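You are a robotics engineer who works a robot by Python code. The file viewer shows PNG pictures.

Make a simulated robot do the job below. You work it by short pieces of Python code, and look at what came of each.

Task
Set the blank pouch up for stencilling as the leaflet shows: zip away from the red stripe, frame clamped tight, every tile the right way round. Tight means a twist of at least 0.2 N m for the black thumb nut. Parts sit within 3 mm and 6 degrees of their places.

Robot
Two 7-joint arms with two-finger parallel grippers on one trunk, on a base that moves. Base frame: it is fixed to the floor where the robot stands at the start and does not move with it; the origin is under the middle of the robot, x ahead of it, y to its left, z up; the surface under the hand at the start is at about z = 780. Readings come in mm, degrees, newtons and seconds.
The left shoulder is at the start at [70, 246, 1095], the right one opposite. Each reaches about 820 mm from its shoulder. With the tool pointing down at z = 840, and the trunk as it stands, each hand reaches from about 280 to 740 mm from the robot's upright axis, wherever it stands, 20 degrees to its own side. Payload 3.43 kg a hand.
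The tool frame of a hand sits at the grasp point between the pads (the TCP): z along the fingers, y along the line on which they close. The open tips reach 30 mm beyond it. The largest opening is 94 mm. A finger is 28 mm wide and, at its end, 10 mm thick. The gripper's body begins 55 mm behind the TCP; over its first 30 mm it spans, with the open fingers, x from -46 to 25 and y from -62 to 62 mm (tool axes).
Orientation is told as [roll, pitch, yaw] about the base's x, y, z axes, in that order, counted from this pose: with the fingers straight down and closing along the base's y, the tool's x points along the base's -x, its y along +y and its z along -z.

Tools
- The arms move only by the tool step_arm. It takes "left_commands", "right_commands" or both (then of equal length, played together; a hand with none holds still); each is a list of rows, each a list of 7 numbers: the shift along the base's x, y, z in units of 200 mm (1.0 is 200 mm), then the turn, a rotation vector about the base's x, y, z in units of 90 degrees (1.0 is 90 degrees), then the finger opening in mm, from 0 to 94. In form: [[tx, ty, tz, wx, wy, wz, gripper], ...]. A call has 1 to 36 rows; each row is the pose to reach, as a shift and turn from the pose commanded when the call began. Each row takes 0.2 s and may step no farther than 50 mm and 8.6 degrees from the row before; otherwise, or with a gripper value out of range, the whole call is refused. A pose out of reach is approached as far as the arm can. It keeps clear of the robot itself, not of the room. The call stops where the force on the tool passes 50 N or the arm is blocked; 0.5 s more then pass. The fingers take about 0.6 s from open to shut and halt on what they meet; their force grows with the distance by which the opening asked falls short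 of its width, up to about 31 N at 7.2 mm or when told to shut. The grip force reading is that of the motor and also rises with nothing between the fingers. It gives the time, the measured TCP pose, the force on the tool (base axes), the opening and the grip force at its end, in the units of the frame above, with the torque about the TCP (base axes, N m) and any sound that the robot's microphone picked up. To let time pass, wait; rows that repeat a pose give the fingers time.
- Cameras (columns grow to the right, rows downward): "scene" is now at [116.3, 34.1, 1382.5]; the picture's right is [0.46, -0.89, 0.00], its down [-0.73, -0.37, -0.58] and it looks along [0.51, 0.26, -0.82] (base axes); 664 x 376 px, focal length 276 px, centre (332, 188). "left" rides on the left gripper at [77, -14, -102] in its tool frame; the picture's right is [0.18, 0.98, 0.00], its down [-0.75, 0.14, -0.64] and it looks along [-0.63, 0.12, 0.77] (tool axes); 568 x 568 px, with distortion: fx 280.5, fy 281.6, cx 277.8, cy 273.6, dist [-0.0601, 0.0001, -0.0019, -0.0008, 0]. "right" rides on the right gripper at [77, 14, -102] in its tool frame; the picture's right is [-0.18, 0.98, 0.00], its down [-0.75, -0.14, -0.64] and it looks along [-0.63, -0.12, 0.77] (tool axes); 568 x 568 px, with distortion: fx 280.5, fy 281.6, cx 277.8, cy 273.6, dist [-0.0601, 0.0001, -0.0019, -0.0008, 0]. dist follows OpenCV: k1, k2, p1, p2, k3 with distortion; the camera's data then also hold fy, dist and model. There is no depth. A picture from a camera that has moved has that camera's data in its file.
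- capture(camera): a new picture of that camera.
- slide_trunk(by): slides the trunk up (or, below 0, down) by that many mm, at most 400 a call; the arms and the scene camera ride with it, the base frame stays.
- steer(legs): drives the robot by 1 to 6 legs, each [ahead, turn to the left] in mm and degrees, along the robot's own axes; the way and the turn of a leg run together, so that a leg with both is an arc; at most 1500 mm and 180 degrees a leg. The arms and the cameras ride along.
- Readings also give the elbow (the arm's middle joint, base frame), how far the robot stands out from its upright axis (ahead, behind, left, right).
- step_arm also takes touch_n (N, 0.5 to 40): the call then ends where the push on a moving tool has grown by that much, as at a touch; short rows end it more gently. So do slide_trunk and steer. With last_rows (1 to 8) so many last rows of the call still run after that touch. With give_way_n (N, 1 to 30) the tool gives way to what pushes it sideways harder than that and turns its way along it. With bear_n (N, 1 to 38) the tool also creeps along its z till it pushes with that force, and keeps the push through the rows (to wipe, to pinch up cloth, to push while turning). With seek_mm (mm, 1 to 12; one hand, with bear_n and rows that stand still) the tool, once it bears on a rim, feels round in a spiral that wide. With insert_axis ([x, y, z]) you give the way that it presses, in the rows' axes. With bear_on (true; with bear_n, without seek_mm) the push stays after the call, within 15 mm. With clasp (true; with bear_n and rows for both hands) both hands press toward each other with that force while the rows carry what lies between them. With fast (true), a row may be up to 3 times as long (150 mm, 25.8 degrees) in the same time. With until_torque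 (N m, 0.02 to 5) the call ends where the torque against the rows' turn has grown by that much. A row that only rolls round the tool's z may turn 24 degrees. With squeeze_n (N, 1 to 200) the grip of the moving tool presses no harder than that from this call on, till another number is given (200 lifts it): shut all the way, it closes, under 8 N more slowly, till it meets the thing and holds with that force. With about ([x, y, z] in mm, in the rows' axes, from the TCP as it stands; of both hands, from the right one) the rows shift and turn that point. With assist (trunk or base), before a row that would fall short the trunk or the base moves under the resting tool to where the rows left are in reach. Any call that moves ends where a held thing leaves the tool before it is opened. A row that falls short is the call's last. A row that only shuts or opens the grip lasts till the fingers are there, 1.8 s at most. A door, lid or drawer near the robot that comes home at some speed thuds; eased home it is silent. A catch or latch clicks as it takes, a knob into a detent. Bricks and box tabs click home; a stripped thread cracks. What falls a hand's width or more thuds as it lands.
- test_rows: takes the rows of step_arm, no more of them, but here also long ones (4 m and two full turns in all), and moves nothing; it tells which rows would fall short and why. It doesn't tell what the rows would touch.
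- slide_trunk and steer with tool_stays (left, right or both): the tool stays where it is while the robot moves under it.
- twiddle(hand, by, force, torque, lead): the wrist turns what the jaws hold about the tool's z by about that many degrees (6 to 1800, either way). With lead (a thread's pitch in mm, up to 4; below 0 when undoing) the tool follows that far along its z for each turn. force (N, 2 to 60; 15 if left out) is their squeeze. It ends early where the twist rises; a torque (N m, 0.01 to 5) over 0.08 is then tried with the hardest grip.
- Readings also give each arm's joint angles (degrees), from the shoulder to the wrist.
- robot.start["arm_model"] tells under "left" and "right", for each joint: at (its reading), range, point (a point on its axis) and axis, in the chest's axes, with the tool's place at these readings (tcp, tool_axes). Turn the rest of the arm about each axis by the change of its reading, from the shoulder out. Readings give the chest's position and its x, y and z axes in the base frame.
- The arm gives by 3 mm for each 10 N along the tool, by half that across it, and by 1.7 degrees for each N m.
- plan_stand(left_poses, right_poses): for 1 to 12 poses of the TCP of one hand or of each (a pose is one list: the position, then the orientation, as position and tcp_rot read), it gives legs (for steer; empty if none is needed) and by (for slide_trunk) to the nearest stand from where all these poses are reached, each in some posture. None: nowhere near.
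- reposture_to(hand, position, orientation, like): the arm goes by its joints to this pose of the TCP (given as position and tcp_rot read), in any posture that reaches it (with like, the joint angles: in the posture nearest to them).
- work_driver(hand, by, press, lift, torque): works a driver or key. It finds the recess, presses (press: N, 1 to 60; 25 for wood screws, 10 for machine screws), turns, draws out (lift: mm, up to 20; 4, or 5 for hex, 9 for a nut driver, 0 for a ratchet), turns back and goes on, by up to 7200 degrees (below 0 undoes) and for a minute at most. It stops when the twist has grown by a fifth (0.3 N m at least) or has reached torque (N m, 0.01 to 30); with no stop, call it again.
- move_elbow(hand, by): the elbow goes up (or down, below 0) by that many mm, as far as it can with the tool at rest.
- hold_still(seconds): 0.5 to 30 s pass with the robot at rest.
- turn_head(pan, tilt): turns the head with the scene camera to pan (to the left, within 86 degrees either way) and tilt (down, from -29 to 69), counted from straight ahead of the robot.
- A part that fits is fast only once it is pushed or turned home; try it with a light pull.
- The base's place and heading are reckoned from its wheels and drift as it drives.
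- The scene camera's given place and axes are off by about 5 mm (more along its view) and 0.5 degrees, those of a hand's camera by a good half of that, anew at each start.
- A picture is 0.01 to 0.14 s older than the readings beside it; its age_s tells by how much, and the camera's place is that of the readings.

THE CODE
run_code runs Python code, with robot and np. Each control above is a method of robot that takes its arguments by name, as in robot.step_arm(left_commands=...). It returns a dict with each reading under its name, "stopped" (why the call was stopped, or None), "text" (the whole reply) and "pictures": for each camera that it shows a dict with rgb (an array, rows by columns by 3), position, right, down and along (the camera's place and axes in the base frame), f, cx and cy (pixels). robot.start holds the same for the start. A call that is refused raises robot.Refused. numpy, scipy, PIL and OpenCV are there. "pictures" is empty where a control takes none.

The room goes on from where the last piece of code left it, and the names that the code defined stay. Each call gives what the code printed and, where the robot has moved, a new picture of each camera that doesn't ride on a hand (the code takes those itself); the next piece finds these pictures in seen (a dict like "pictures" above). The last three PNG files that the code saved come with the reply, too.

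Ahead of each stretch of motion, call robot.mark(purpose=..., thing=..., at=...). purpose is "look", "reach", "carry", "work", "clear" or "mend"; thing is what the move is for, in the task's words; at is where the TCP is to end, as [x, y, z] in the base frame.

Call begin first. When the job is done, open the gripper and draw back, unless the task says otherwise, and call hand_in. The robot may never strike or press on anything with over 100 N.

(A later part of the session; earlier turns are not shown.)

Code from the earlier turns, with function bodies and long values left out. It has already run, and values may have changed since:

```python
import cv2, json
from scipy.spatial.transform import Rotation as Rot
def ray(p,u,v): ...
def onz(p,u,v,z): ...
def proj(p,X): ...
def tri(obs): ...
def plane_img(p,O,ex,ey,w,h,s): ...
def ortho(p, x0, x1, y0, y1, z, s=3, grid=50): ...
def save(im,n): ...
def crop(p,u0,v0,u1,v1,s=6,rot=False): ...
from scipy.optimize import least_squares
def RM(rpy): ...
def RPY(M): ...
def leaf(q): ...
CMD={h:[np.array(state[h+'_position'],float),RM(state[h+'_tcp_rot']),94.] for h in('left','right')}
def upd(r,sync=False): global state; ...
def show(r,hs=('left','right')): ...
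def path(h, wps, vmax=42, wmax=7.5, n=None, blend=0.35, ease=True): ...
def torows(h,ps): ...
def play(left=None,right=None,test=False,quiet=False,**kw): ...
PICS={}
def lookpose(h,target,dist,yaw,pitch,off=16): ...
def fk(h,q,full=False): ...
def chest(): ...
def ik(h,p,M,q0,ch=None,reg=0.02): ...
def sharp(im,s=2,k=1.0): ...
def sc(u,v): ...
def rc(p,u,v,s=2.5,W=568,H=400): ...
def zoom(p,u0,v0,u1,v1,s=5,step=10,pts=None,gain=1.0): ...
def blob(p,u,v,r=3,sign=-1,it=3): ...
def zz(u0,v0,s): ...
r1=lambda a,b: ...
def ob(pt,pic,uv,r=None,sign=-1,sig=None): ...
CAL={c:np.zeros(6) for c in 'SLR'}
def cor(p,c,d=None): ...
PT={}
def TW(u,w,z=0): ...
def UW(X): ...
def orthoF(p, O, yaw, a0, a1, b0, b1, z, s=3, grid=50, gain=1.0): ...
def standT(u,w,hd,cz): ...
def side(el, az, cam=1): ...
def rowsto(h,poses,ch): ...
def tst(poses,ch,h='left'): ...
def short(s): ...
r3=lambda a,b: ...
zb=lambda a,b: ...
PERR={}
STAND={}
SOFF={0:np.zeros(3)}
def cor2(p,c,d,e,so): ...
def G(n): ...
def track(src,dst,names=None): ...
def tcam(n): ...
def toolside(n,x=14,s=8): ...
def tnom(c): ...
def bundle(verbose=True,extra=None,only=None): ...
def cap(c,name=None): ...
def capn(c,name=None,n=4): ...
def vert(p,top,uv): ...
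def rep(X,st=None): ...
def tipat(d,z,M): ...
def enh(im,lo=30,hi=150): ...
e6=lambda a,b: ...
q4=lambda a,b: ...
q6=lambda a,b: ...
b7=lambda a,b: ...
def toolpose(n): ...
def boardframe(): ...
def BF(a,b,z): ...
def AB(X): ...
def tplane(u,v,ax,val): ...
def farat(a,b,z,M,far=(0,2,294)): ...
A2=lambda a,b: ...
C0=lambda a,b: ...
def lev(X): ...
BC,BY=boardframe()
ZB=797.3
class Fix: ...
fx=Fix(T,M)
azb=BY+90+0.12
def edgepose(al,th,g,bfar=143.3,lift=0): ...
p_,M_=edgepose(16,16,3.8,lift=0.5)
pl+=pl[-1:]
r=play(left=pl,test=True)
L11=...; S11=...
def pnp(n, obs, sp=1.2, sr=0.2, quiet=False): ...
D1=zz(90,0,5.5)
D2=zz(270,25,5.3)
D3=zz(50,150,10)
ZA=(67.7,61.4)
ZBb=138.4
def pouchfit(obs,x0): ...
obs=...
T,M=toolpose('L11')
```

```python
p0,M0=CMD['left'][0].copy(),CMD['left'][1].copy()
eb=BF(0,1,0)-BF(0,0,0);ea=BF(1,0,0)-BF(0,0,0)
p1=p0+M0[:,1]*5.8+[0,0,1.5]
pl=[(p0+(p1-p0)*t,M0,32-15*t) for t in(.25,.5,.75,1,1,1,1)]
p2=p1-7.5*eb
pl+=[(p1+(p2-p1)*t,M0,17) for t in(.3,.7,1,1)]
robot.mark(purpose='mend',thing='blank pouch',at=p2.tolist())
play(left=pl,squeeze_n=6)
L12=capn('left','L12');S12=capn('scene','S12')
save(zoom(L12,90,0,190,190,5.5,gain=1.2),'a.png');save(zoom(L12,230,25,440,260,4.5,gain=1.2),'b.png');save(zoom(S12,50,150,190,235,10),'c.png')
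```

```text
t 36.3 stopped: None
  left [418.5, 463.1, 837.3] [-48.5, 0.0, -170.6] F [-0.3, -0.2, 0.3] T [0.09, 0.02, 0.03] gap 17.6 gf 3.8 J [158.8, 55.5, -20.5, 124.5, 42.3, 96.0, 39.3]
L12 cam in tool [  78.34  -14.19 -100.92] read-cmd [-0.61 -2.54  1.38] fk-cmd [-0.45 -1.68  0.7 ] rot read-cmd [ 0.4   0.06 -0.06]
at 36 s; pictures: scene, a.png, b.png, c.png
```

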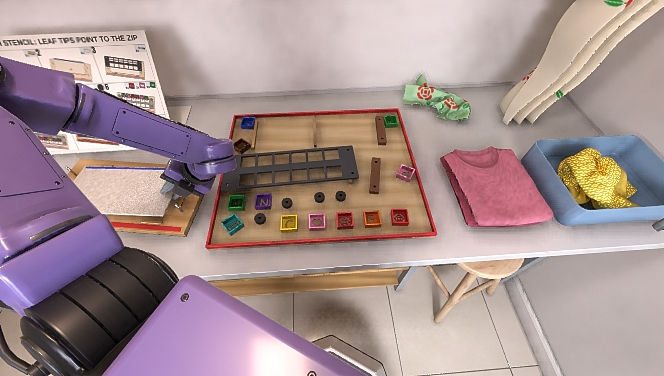

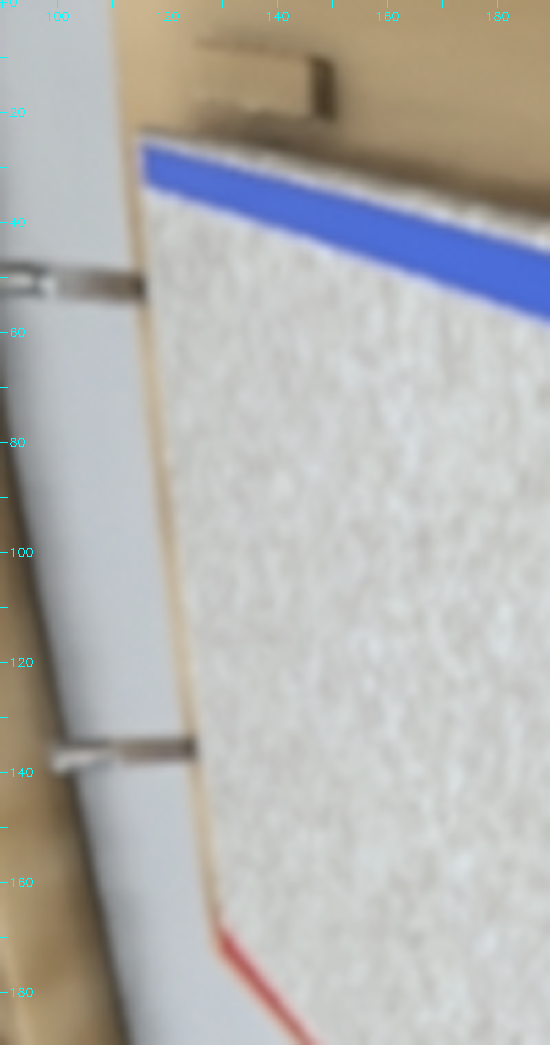

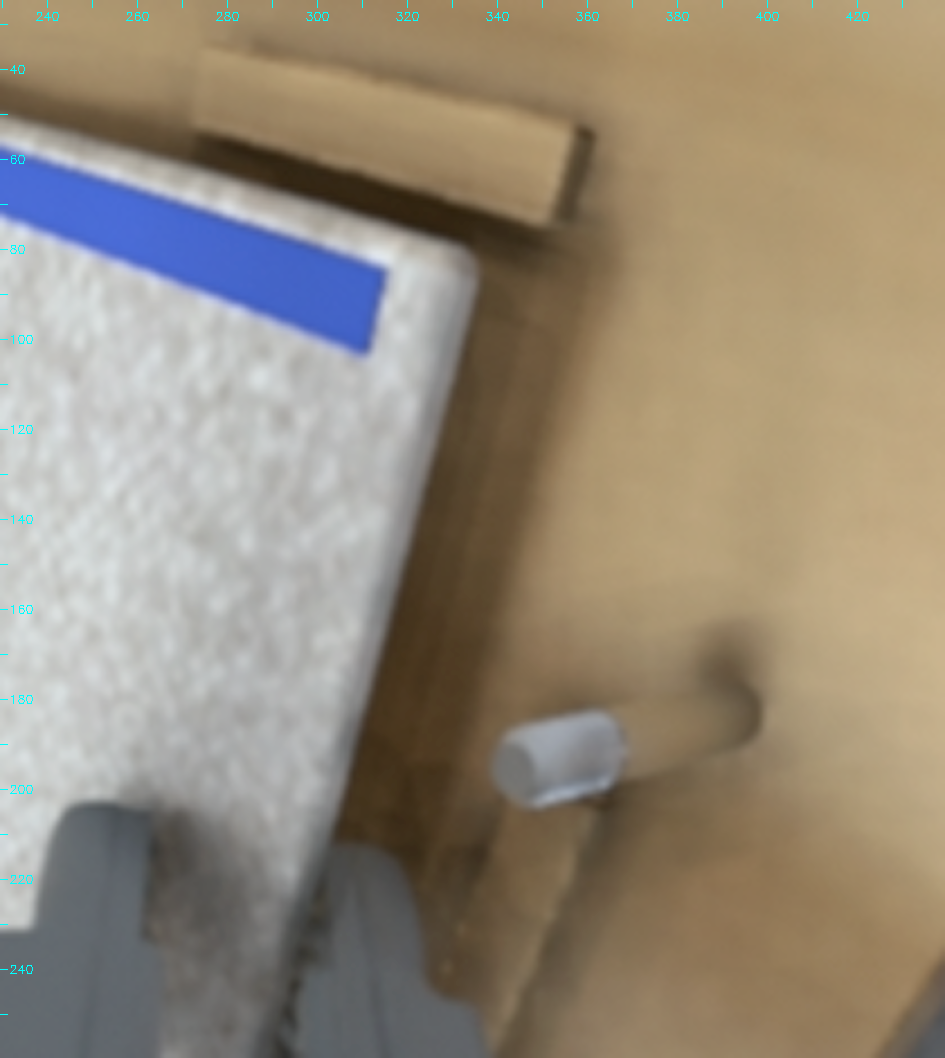

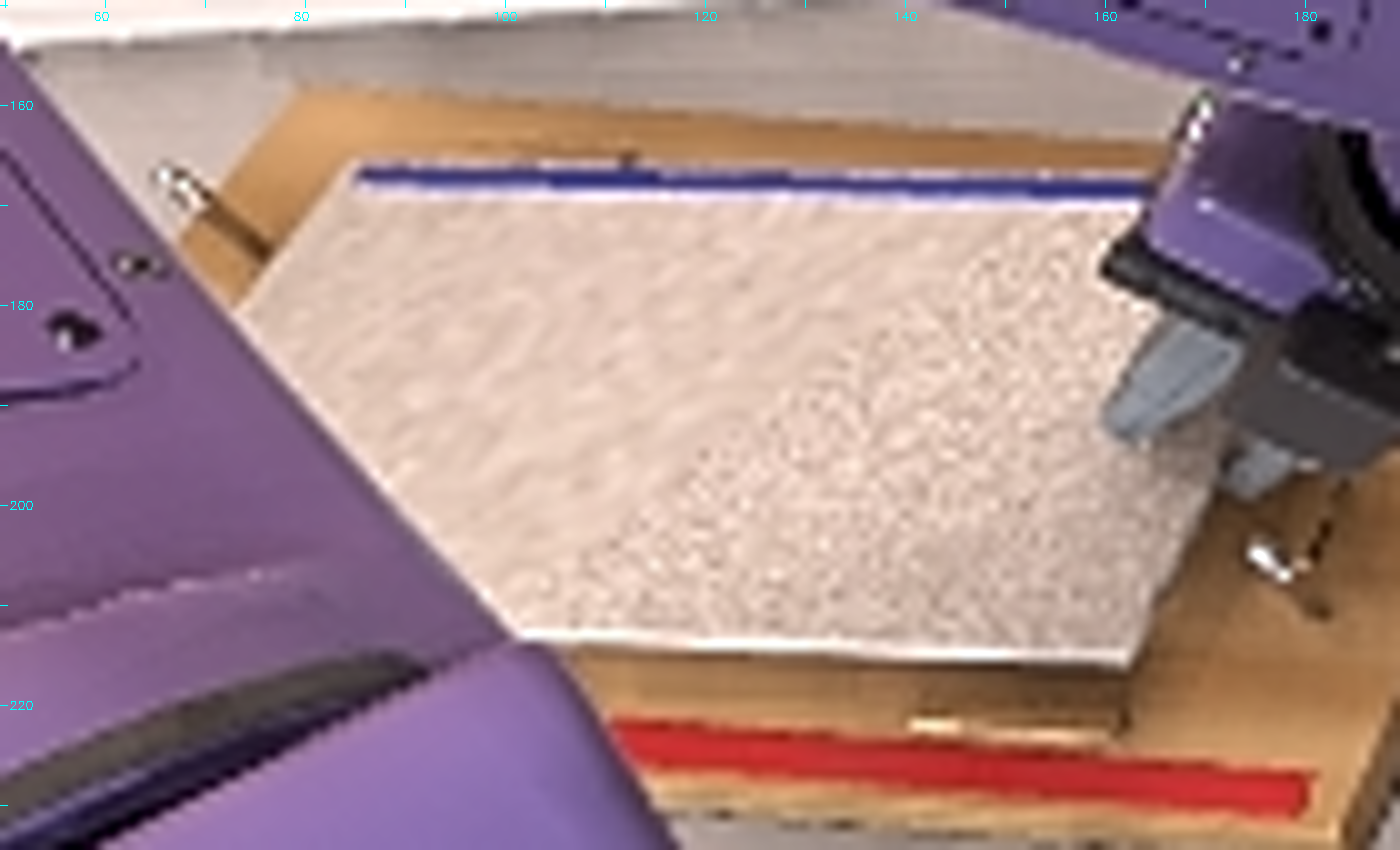

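```python
D2=zz(230,25,4.5)
pnp('L12',[(PT['ttFR'],D2(518,768),.7),(PT['sbFR'],D2(733,712),1.5),(PT['g4'],D2(551,228),.7),(PT['g5'],D2(577,121),.7),(BF(73,-80,801.2),D2(190,129),1),(PT['ttNL'],D1(57,761),.8),(BF(73,80,801.2),D1(310,118),1),(BF(81,80,801.2),D1(311,55),1)])
pnp('S12',[(PT['rNR'],D3(1295,820),.5),(PT['rFR'],D3(1319,774),.5),(PT['BFL'],D3(301,85),.5),(PT['stFL'],D3(169,180),.7),(PT['stNR'],D3(1261,553),.7)])
obs=[('L12',[ZA[0],-ZBb,0],D2(388,270),.5),('L12',[ZA[1],-ZBb,0],D2(367,357),.5),('L12',[ZA[0],ZBb,0],D1(142,142),.6),('L12',[ZA[1],ZBb,0],D1(143,183),.6),('L12',[-70.3,143,0],D1(220,920),1),
 ('S12',[64.5,ZBb,0],D3(354,175),.6),('S12',[-70.3,-143,0],D3(1129,658),.6)]
pouchfit(obs,[0,10,815,-5,0,0])
T,M=toolpose('L12');print(AB(T),RPY(M),[AB(T+M@np.array(v)) for v in([0,8.8,12],[0,8.8,30],[0,18.8,30],[0,-8.8,30])])
```

```text
L12 perr [ 0.76 -0.87  0.84  0.01  0.04  0.09] res [[0.1, -0.2], [1.2, -0.1], [-0.6, 0.3], [0.1, 0.1], [0.5, -0.8], [-0.1, -0.8], [0.5, 0.9], [-0.2, 0.2]]
S12 perr [ 0.48 -0.17 -0.03  0.12 -0.01 -0.03] res [[0.5, -0.0], [0.0, 0.2], [-0.4, -0.0], [0.0, -0.1], [0.0, -0.4]]
pouch [ -0.68   4.02 815.91  -3.65  -0.2    0.6 ] [-0.1 -0.5  0.3  0.5 -0.6 -0.3  0.3  0.6  0.6 -0.5 -0.2  0.3 -1.1 -0.8]
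[array([ -69.5, -139.7,  820.8]), array([-72.4, 145.7, 802.6]), array([  71.1, -138.2,  821.3]), array([ 68.2, 147.2, 803.1])]
[  -1.09 -145.75  836.94] [ -48.36   -0.1  -170.71] [array([  -1.14, -142.62,  822.39]), array([  -1.27, -129.17,  810.44]), array([  -1.23, -135.82,  802.96]), array([  -1.34, -117.48,  823.59])]
at 36 s; pictures: none, as the robot has not moved
```

```python
p0,M0=CMD['left'][0].copy(),CMD['left'][1].copy()
p1=p0+M0[:,1]*1.0
p2=p1-4.8*eb-0.6*ea
Rz=lambda d:Rot.from_euler('z',d,degrees=True).as_matrix()
pl=[(p1,M0,0)]*4+[(p1+(p2-p1)*t,Rz(-.4*t)@M0,0) for t in(.3,.7,1,1)]
robot.mark(purpose='mend',thing='blank pouch',at=p2.tolist())
play(left=pl,squeeze_n=8)
L13=capn('left','L13');S13=capn('scene','S13')
save(zoom(L13,90,0,190,190,5.5,gain=1.2),'a.png');save(zoom(L13,230,25,440,260,4.5,gain=1.2),'b.png');save(zoom(S13,50,150,190,235,10),'c.png')
```

```text
t 38.3 stopped: None
  left [419.3, 458.9, 835.3] [-48.7, 0.0, -171.0] F [-0.7, 0.5, -0.1] T [0.21, 0.01, 0.02] gap 16.5 gf 6.4 J [157.6, 55.5, -19.3, 124.9, 41.8, 96.6, 39.8]
L13 cam in tool [  76.38  -13.79 -101.12] read-cmd [-0.07 -1.24  0.13] fk-cmd [-0.91 -0.85 -0.12] rot read-cmd [ 0.6   0.08 -0.06]
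at 38 s; pictures: scene, a.png, b.png, c.png
```

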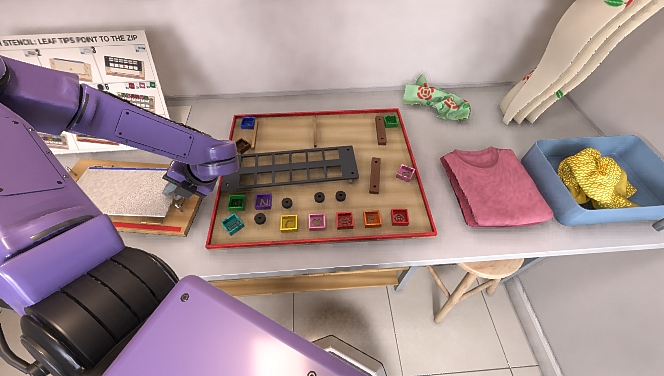

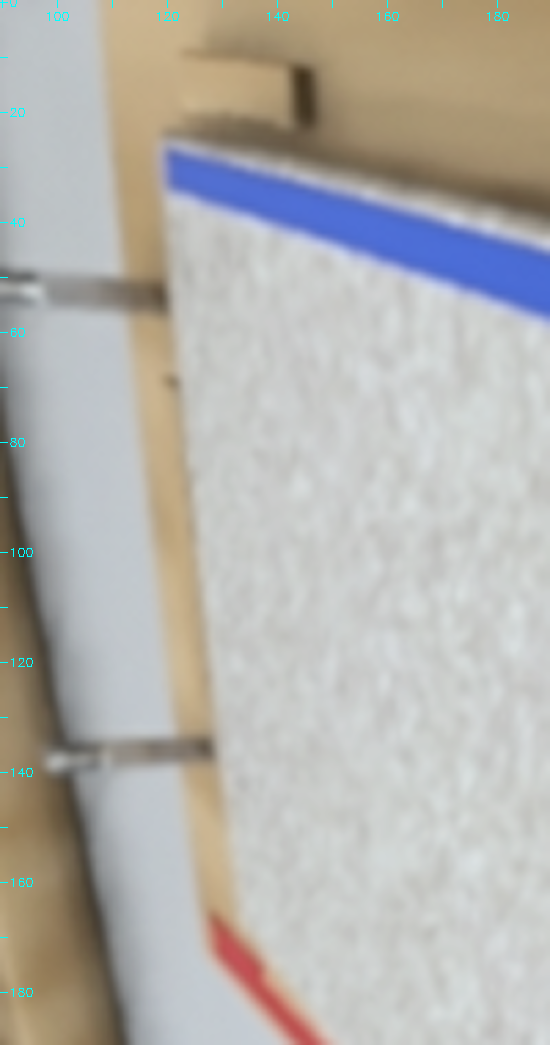

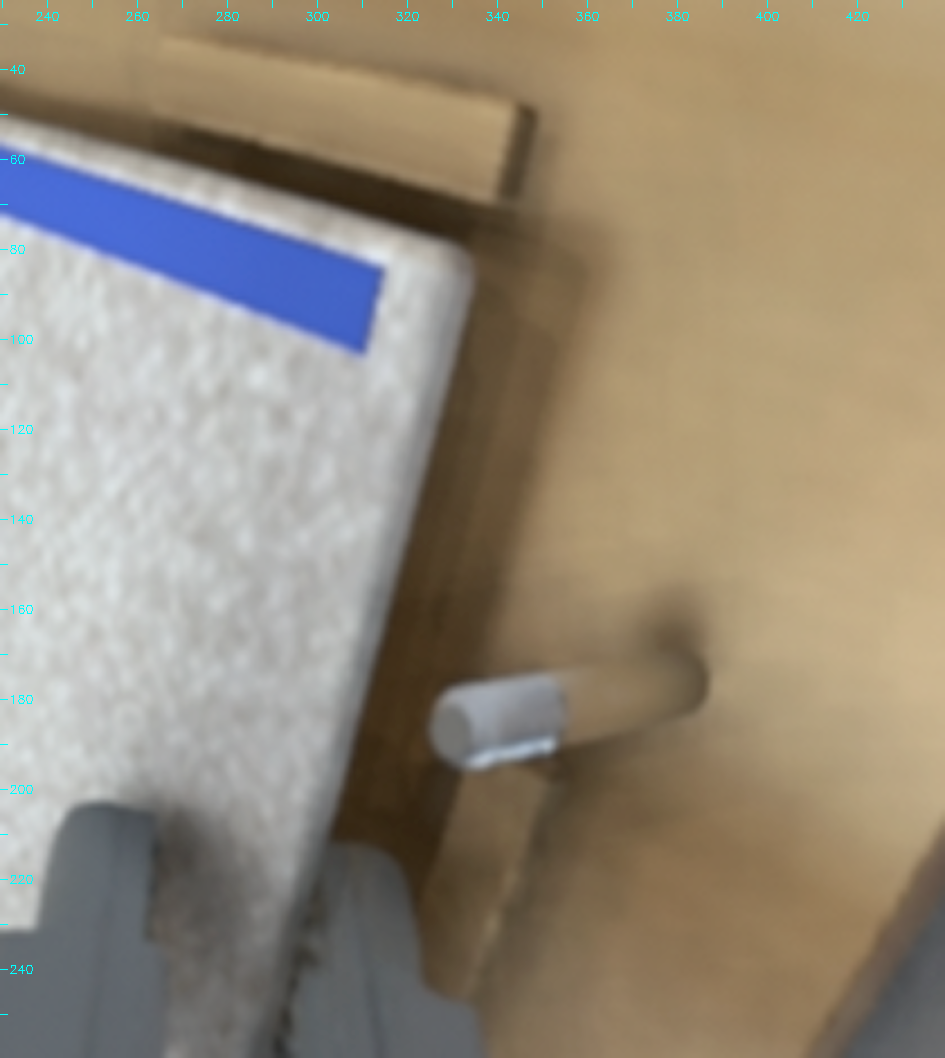

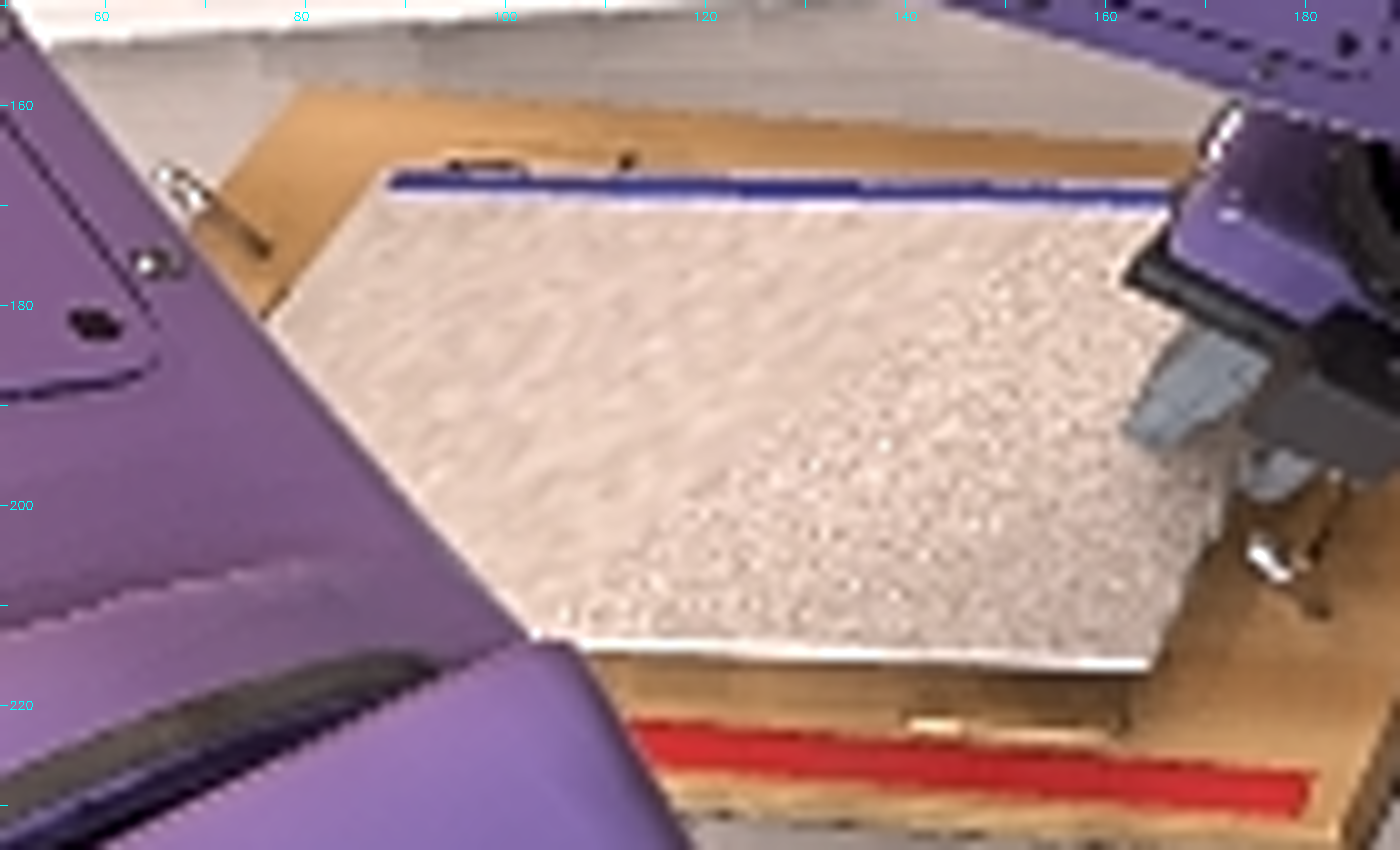

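```python
pnp('L13',[(PT['ttFR'],D2(452,730),.7),(PT['sbFR'],D2(680,682),1.5),(PT['g4'],D2(495,206),.7),(PT['g5'],D2(520,99),.7),(PT['ttNL'],D1(49,762),.8),(BF(73,80,801.2),D1(293,125),1),(BF(81,80,801.2),D1(292,63),1)])
pnp('S13',[(PT['rNR'],D3(1295,820),.5),(PT['rFR'],D3(1319,774),.5),(PT['BFL'],D3(301,85),.5),(PT['stFL'],D3(169,180),.7),(PT['stNR'],D3(1261,553),.7)])
obs=[('L13',[ZA[0],-ZBb,0],D2(386,268),.5),('L13',[ZA[1],-ZBb,0],D2(366,356),.5),('L13',[ZA[0],ZBb,0],D1(165,147),.6),('L13',[ZA[1],ZBb,0],D1(166,188),.6),
 ('S13',[64.5,ZBb,0],D3(387,181),.6),('S13',[-70.3,-143,0],D3(1150,661),.6)]
pouchfit(obs,[0,10,815,-5,0,0])
T,M=toolpose('L13');print(AB(T),RPY(M),[AB(T+M@np.array(v)) for v in([0,8.3,16],[0,8.3,30],[0,18.3,30],[0,-8.3,30])])
```

```text
L13 perr [ 0.94 -1.19 -0.01  0.11 -0.01  0.04] res [[0.4, -0.2], [1.2, 0.0], [-0.5, 0.1], [-0.2, 0.0], [-0.1, -0.7], [0.3, 0.5], [-0.0, -0.2]]
S13 perr [ 0.48 -0.17 -0.03  0.12 -0.01 -0.03] res [[0.5, -0.0], [0.0, 0.2], [-0.4, -0.0], [0.0, -0.1], [0.0, -0.4]]
pouch [ -0.28  -1.42 812.53  -4.26  -0.86   0.28] [-0.1 -0.5  0.1  0.4 -0.5 -0.4  0.4  0.4  0.1  0.5 -0.4  0.2]
[array([ -70. , -144.7,  818.1]), array([-71. , 140.5, 796.9]), array([  70.6, -144. ,  820.2]), array([ 69.5, 141.2, 799. ])]
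[  -1.86 -150.66  834.92] [ -48.64    0.05 -171.14] [array([  -1.85, -144.13,  818.12]), array([  -1.84, -133.62,  808.87]), array([  -1.84, -140.23,  801.37]), array([  -1.86, -122.65,  821.33])]
at 38 s; pictures: none, as the robot has not moved
```

```python
p0,M0=CMD['left'][0].copy(),CMD['left'][1].copy()
Z=np.array([0,0,1.])
p1=p0+1.3*eb+.8*Z
pl=[(p1,M0,0),(p1,M0,0),(p1+1*Z,M0,24),(p1+1.5*Z,M0,24),(p1+1.5*Z,M0,24)]
for db,dz in[(-2,3),(-5,4.5),(-9,5),(-14,5.5),(-20,7)]: pl.append((p1+db*eb+dz*Z,M0,24))
sv=list(CMD['left']);CMD['left']=list(pl[-1])
up=(rep(BF(0,-150,925)),side(72,BY+90))
pl+=path('left',[(pl[-1][0]-8*eb+30*Z,side(50,BY+90),26),(*up,40)],vmax=25,wmax=6);CMD['left']=sv
r=play(left=pl,test=True)
if 'every row' in r['text']:
    robot.mark(purpose='clear',thing='blank pouch',at=up[0].tolist())
    play(left=pl,squeeze_n=200)
    L14=capn('left','L14');S14=capn('scene','S14')
    save(orthoF(G('L14'),BC,BY,-110,110,-200,200,801.2,3.6,grid=10),'a.png');save(orthoF(G('S14'),BC,BY,-110,110,-200,200,801.2,3.6,grid=10),'b.png');save(zoom(L14,0,0,568,350,2.5),'c.png')
```

```text
every row is in reach
t 42.2 stopped: None
  left [419.4, 456.5, 925.9] [-18.2, 0.2, -171.5] F [-0.2, 0.0, -0.1] T [-0.03, -0.02, -0.03] gap 39.9 gf 0.1 J [169.6, 15.5, -42.0, 126.0, 130.7, 40.4, -1.1]
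L14 cam in tool [ 77.57 -14.84 -99.89] read-cmd [-0.96 -2.53  0.9 ] fk-cmd [-1.78 -2.79  0.26] rot read-cmd [ 0.23 -0.17 -0.34]
at 42 s; pictures: scene, a.png, b.png, c.png
```

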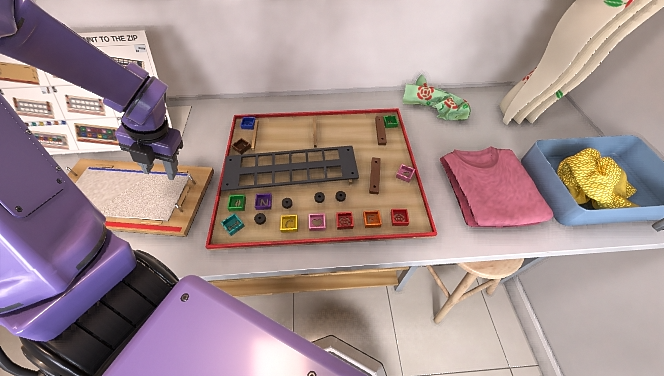

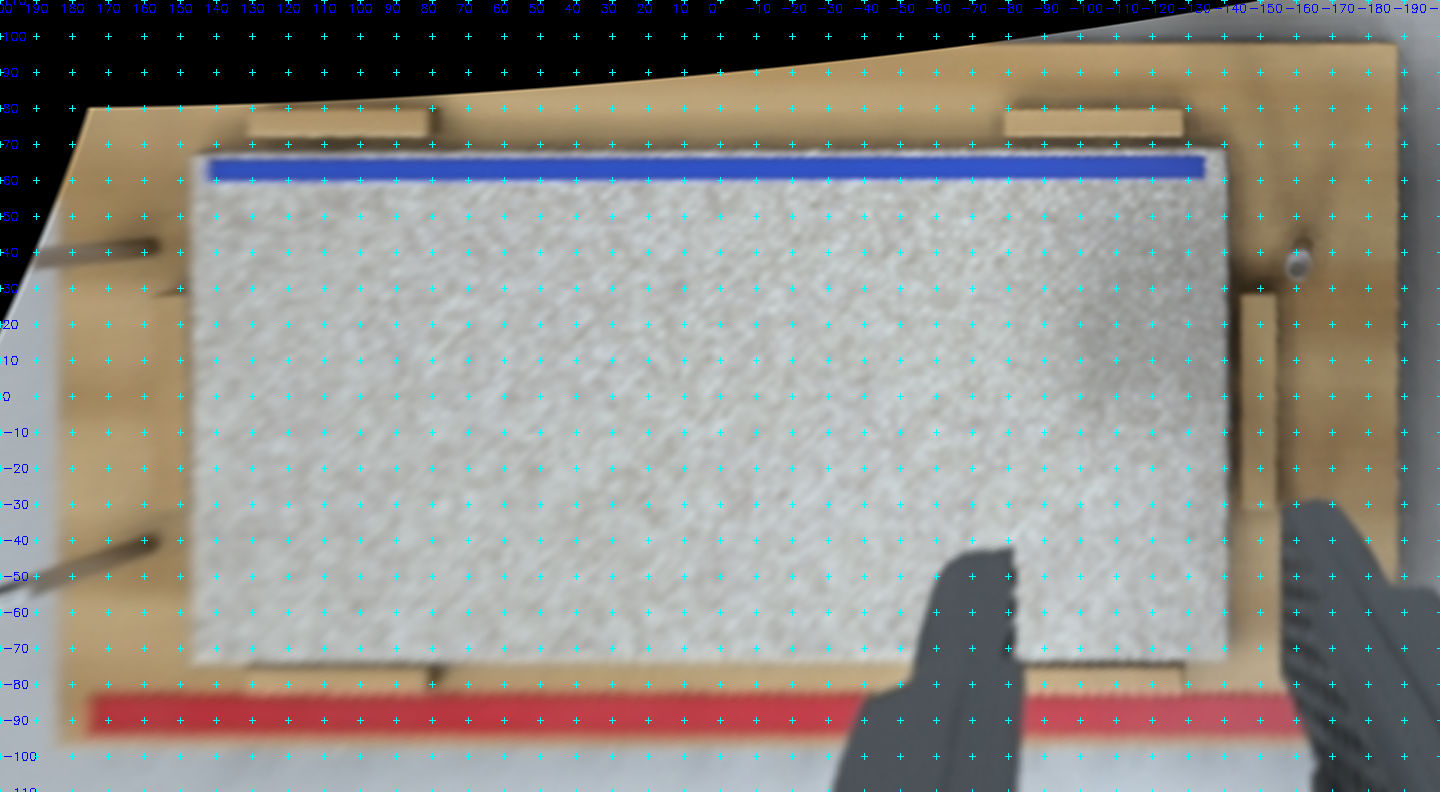

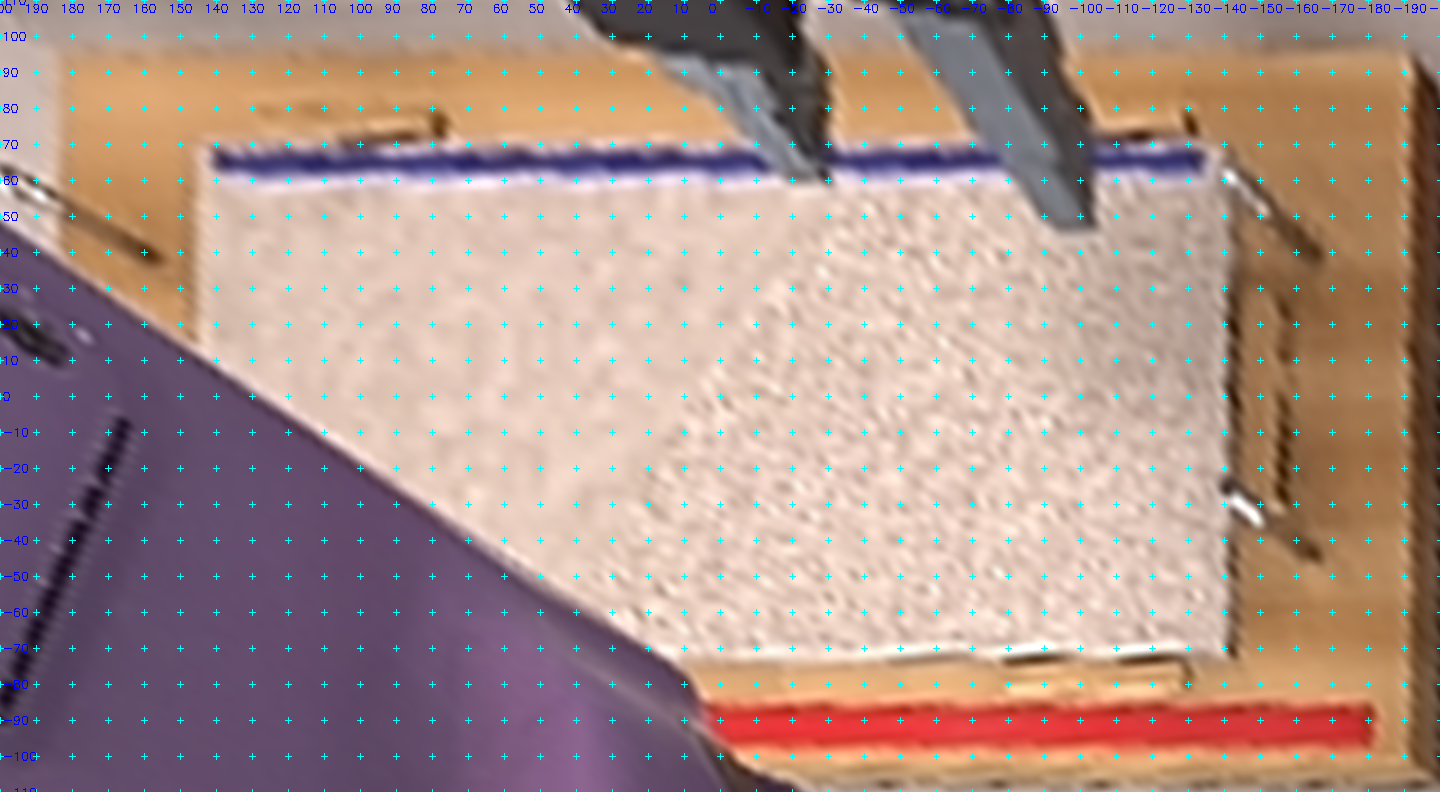

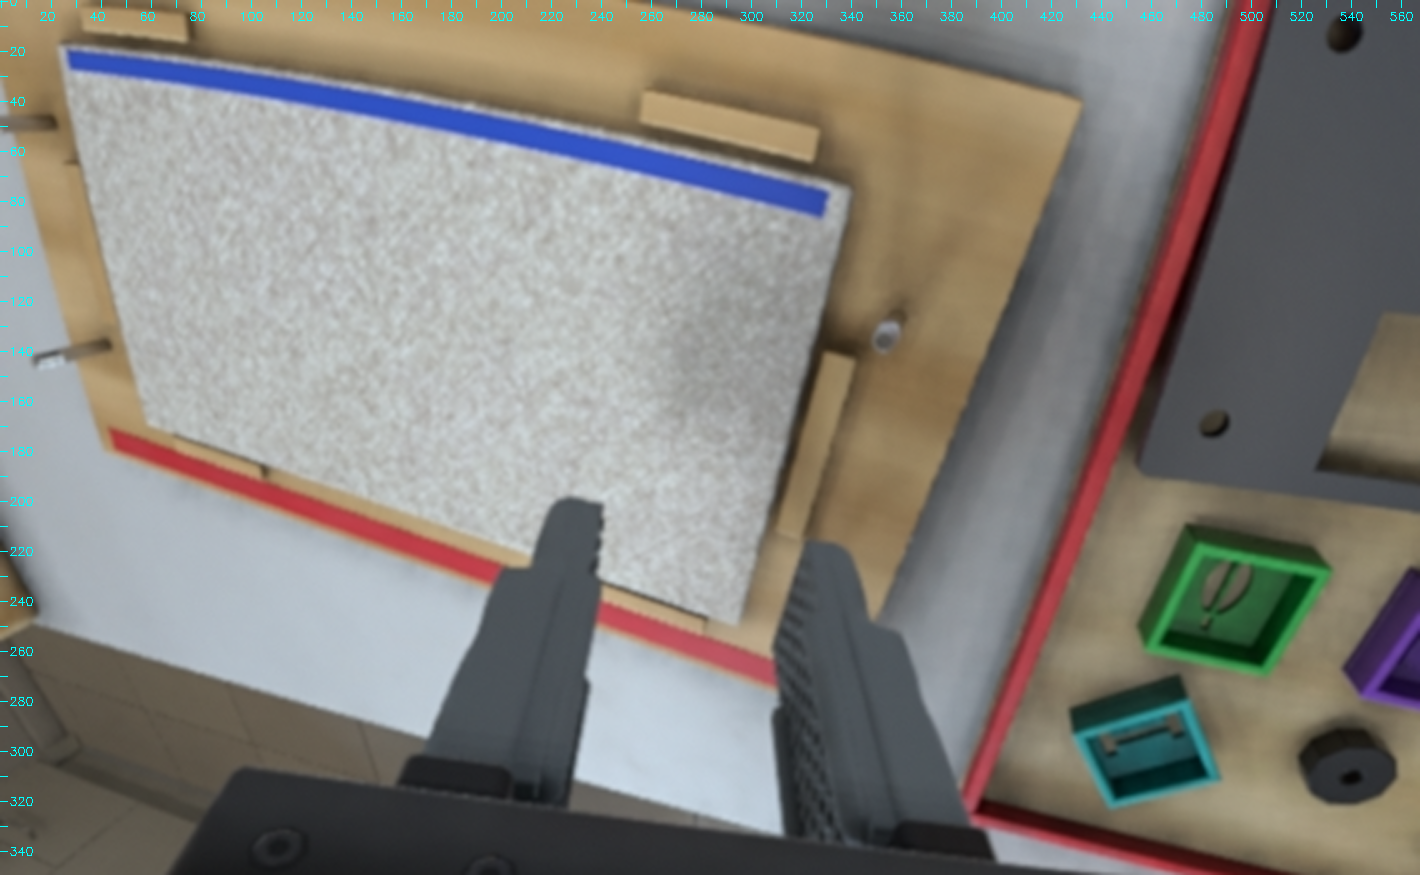

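```python
def edge(n,P0,P1,half=3.5,chan=None,sign=0,N=40):
    # straight edge near the 3D segment P0-P1 (horizontal); returns offset along the left normal (mm) at the strongest gradient
    g=G(n);P0=np.array(P0,float);P1=np.array(P1,float);d=(P1-P0)/np.linalg.norm(P1-P0);nn=np.array([-d[1],d[0],0])
    s=np.arange(-half,half+.01,.1);X=P0+np.linspace(0,1,N)[:,None,None]*(P1-P0)+s[None,:,None]*nn
    q=proj(g,X).astype(np.float32);im=g['rgb'].astype(np.float32)@np.array(chan if chan is not None else [1/3]*3,np.float32)
    pr=cv2.remap(im,q[...,0],q[...,1],cv2.INTER_CUBIC).mean(0);gr=np.gradient(cv2.GaussianBlur(pr[None],(0,0),2,borderType=cv2.BORDER_REPLICATE)[0])
    w=np.abs(gr) if sign==0 else gr*sign
    i=int(np.argmax(w));m=(np.abs(s-s[i])<1.2);ww=np.clip(w-.5*w[i],0,None)*m
    return float((ww*s).sum()/max(ww.sum(),1e-9)),float(gr[i]*10)
def eA(n,a,b0,b1,z,**k):
    o,g_=edge(n,BF(a,b1,z),BF(a,b0,z),**k);return round(a+o,2),round(g_,1)
def eB(n,b,a0,a1,z,**k):
    o,g_=edge(n,BF(a0,b,z),BF(a1,b,z),**k);return round(b+o,2),round(g_,1)
F14=zz(0,0,2.5)
pnp('L14',[(PT['ttFR'],F14(885,340),.6),(PT['g4'],F14(813,162),.6),(PT['g5'],F14(821,129),.6),(BF(73,-80,801.2),F14(638,121),.7),(BF(81,-80,801.2),F14(644,90),.7),(PT['g1'],F14(856,358),.6),(BF(29.5,-146,801.2),F14(825,351),.6),(PT['BFR'],F14(1084,101),.6),(PT['ttNL'],F14(38,360),1),(PT['sbFL'],F14(52,122),.8),(PT['sbNL'],F14(104,345),.8),(PT['rFL'],F14(108,428),.7),(PT['rNL'],F14(113,447),.7),(PT['fNL'],blob(L14,*F14(1214,423),8),.5),(PT['fFL'],blob(L14,*F14(1344,35),9),.5)])
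BL=[-1,0,1.]
def pouchmeas(n):
    print('zip ends',eB(n,141,62,65,801.4,chan=BL,half=5),eB(n,-136,62,65,801.4,chan=BL,half=5))
    for b0,b1 in((80,125),(-125,-85)):
        print(b0,'zip',eA(n,67,b0,b1,801.4,chan=BL,half=3),eA(n,61,b0,b1,801.4,chan=BL,half=3),'far edge',eA(n,69.5,b0,b1,800.3,chan=[0,0,1],half=2,sign=-1),'guide',eA(n,73,b0,b1,801.2,chan=[1,0,0],half=2,sign=1),'near edge',eA(n,-72,b0,b1,800.3,chan=[0,0,1],half=3,sign=1),'near guide',eA(n,-74,b0,b1,801.2,chan=[1,0,0],half=2,sign=-1))
    print('right edge',eB(n,-141,-20,25,800.3,chan=[0,0,1],sign=1),'guide',eB(n,-146,-20,25,801.2,chan=[1,0,0],sign=-1,half=2),'left edge',eB(n,145.5,-20,25,800.3,chan=[0,0,1],sign=-1))
pouchmeas('L14')
```

```text
L14 perr [-2.34  1.6  -4.69 -0.03  0.77  0.21] res [[-1.0, 0.0], [-0.4, 2.3], [-0.6, 1.3], [1.4, 2.0], [0.7, 0.7], [-0.7, 0.5], [-0.5, -0.6], [-3.4, 2.4], [-1.8, -0.0], [0.2, -0.8], [0.9, -1.4], [-0.8, -1.9], [0.3, -0.2], [6.9, -10.9], [15.3, -5.2]]
zip ends (141.7, -29.1) (-135.7, 37.8)
80 zip (66.71, -55.7) (60.5, 50.4) far edge (68.55, -57.1) guide (72.74, 56.8) near edge (-74.13, 35.9) near guide (-75.7, -13.6)
-125 zip (68.38, -65.7) (61.97, 60.0) far edge (70.22, -59.9) guide (73.88, 74.9) near edge (-74.42, 49.9) near guide (-75.8, -18.1)
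right edge (-142.45, 45.5) guide (-146.35, -38.2) left edge (146.92, -22.0)
at 42 s; pictures: none, as the robot has not moved
```

```python
ims=[]
for k in('S4','S7','S9','S10','S12','S14'):
    g=G(k);o=[]
    for n in('fNL','fFL','fNR','fFR','n2','n4','b1f'):
        q=proj(g,PT[n]);b=blob(PICS[k],*q,r=2.5);o.append((n,(UW(onz(g,*b,PT[n][2]))-UW(PT[n]))[:2].round(1).tolist()))
    print(k,o)
    ims.append(zoom(PICS[k],200,135,380,200,4,step=20,gain=1.3))
save(np.vstack([np.hstack(ims[i:i+2]) for i in(0,2,4)]),'a.png')
```

```text
S4 [('fNL', [-0.0, 0.4]), ('fFL', [1.2, 0.1]), ('fNR', [-0.3, 0.2]), ('fFR', [-0.3, 0.5]), ('n2', [-0.1, -0.4]), ('n4', [0.3, -0.1]), ('b1f', [-0.3, 0.3])]
S7 [('fNL', [-0.8, 0.2]), ('fFL', [0.0, 0.7]), ('fNR', [-0.7, 0.8]), ('fFR', [-0.5, 0.3]), ('n2', [-0.6, 0.1]), ('n4', [-0.6, 0.6]), ('b1f', [-1.0, 1.2])]
S9 [('fNL', [-0.8, 0.5]), ('fFL', [-0.0, 0.7]), ('fNR', [-1.0, 0.6]), ('fFR', [-1.0, -0.1]), ('n2', [-0.4, -0.0]), ('n4', [-0.2, -0.1]), ('b1f', [-1.0, 1.0])]
S10 [('fNL', [-0.5, -6.0]), ('fFL', [2.4, 1.1]), ('fNR', [-7.4, -0.2]), ('fFR', [-1.0, -2.0]), ('n2', [-0.8, 0.3]), ('n4', [-0.8, -0.0]), ('b1f', [-1.3, 0.7])]
S12 [('fNL', [-4.8, 7.2]), ('fFL', [-3.0, 5.1]), ('fNR', [-6.0, 2.0]), ('fFR', [-1.6, -2.6]), ('n2', [0.8, -0.5]), ('n4', [1.4, -0.4]), ('b1f', [0.9, 0.0])]
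S14 [('fNL', [-7.2, 6.2]), ('fFL', [7.3, -6.3]), ('fNR', [-7.4, 1.0]), ('fFR', [-3.8, -2.2]), ('n2', [-0.5, -0.2]), ('n4', [-0.1, -0.2]), ('b1f', [-0.5, 0.4])]
at 42 s; pictures: a.png
```

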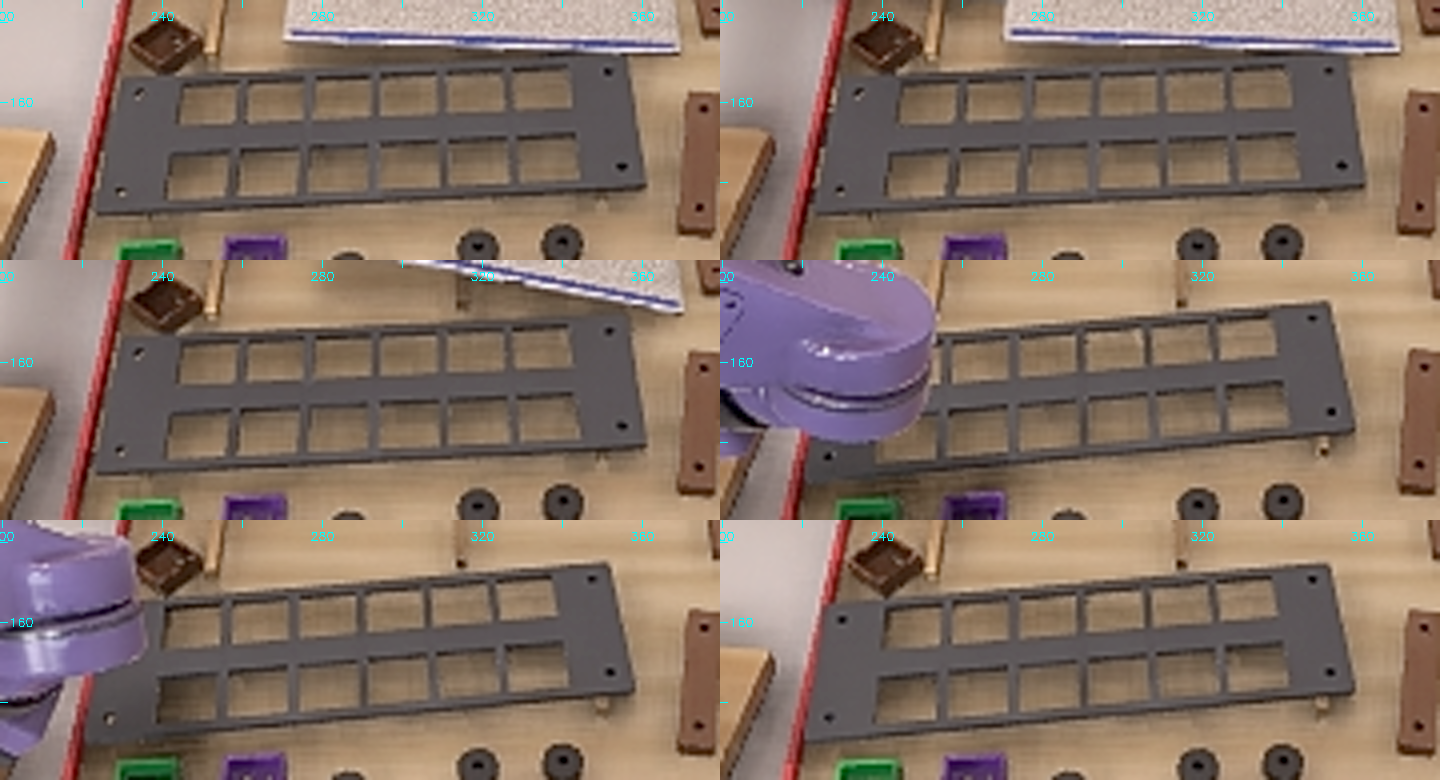

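```python
pnp('L14',[(PT['ttFR'],F14(885,340),.6),(PT['g4'],F14(813,162),.6),(PT['g5'],F14(821,129),.6),(BF(73,-80,801.2),F14(638,121),.7),(BF(81,-80,801.2),F14(644,90),.7),(PT['g1'],F14(856,358),.6),(BF(29.5,-146,801.2),F14(825,351),.6),(PT['BFR'],F14(1084,101),.6),(PT['ttNL'],F14(38,360),1),(PT['sbFL'],F14(52,122),.8),(PT['sbNL'],F14(104,345),.8),(PT['rFL'],F14(108,428),.7),(PT['rNL'],F14(113,447),.7)])
pouchmeas('L14')
a=PICS['S4']['rgb'].astype(int);b=PICS['S14']['rgb'].astype(int)
d=np.clip(np.abs(a-b).max(2)*3,0,255).astype(np.uint8)
save(cv2.resize(d,None,fx=2,fy=2),'a.png')
save(np.vstack([zoom(PICS['S4'],190,90,480,260,4.5),zoom(PICS['S14'],190,90,480,260,4.5)]),'b.png')
```

```text
L14 perr [ 0.62 -0.09 -0.65  0.08  0.12  0.02] res [[-0.2, -0.0], [-0.0, 0.9], [-0.1, -0.5], [0.5, 0.8], [-0.2, -0.9], [0.3, 0.7], [0.2, -0.4], [-0.2, -0.3], [-2.0, 0.9], [-0.2, -0.2], [1.0, -0.6], [-0.3, -1.0], [0.7, 0.8]]
zip ends (140.57, -29.2) (-135.49, 43.5)
80 zip (66.93, -56.4) (60.79, 50.6) far edge (68.73, -58.2) guide (72.93, 59.2) near edge (-72.99, 35.9) near guide (-75.01, -20.2)
-125 zip (67.75, -67.2) (61.46, 61.3) far edge (69.56, -61.6) guide (73.14, 76.2) near edge (-72.84, 52.9) near guide (-74.64, -38.1)
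right edge (-141.84, 46.6) guide (-145.67, -39.2) left edge (146.19, -21.9)
at 42 s; pictures: a.png, b.png
```

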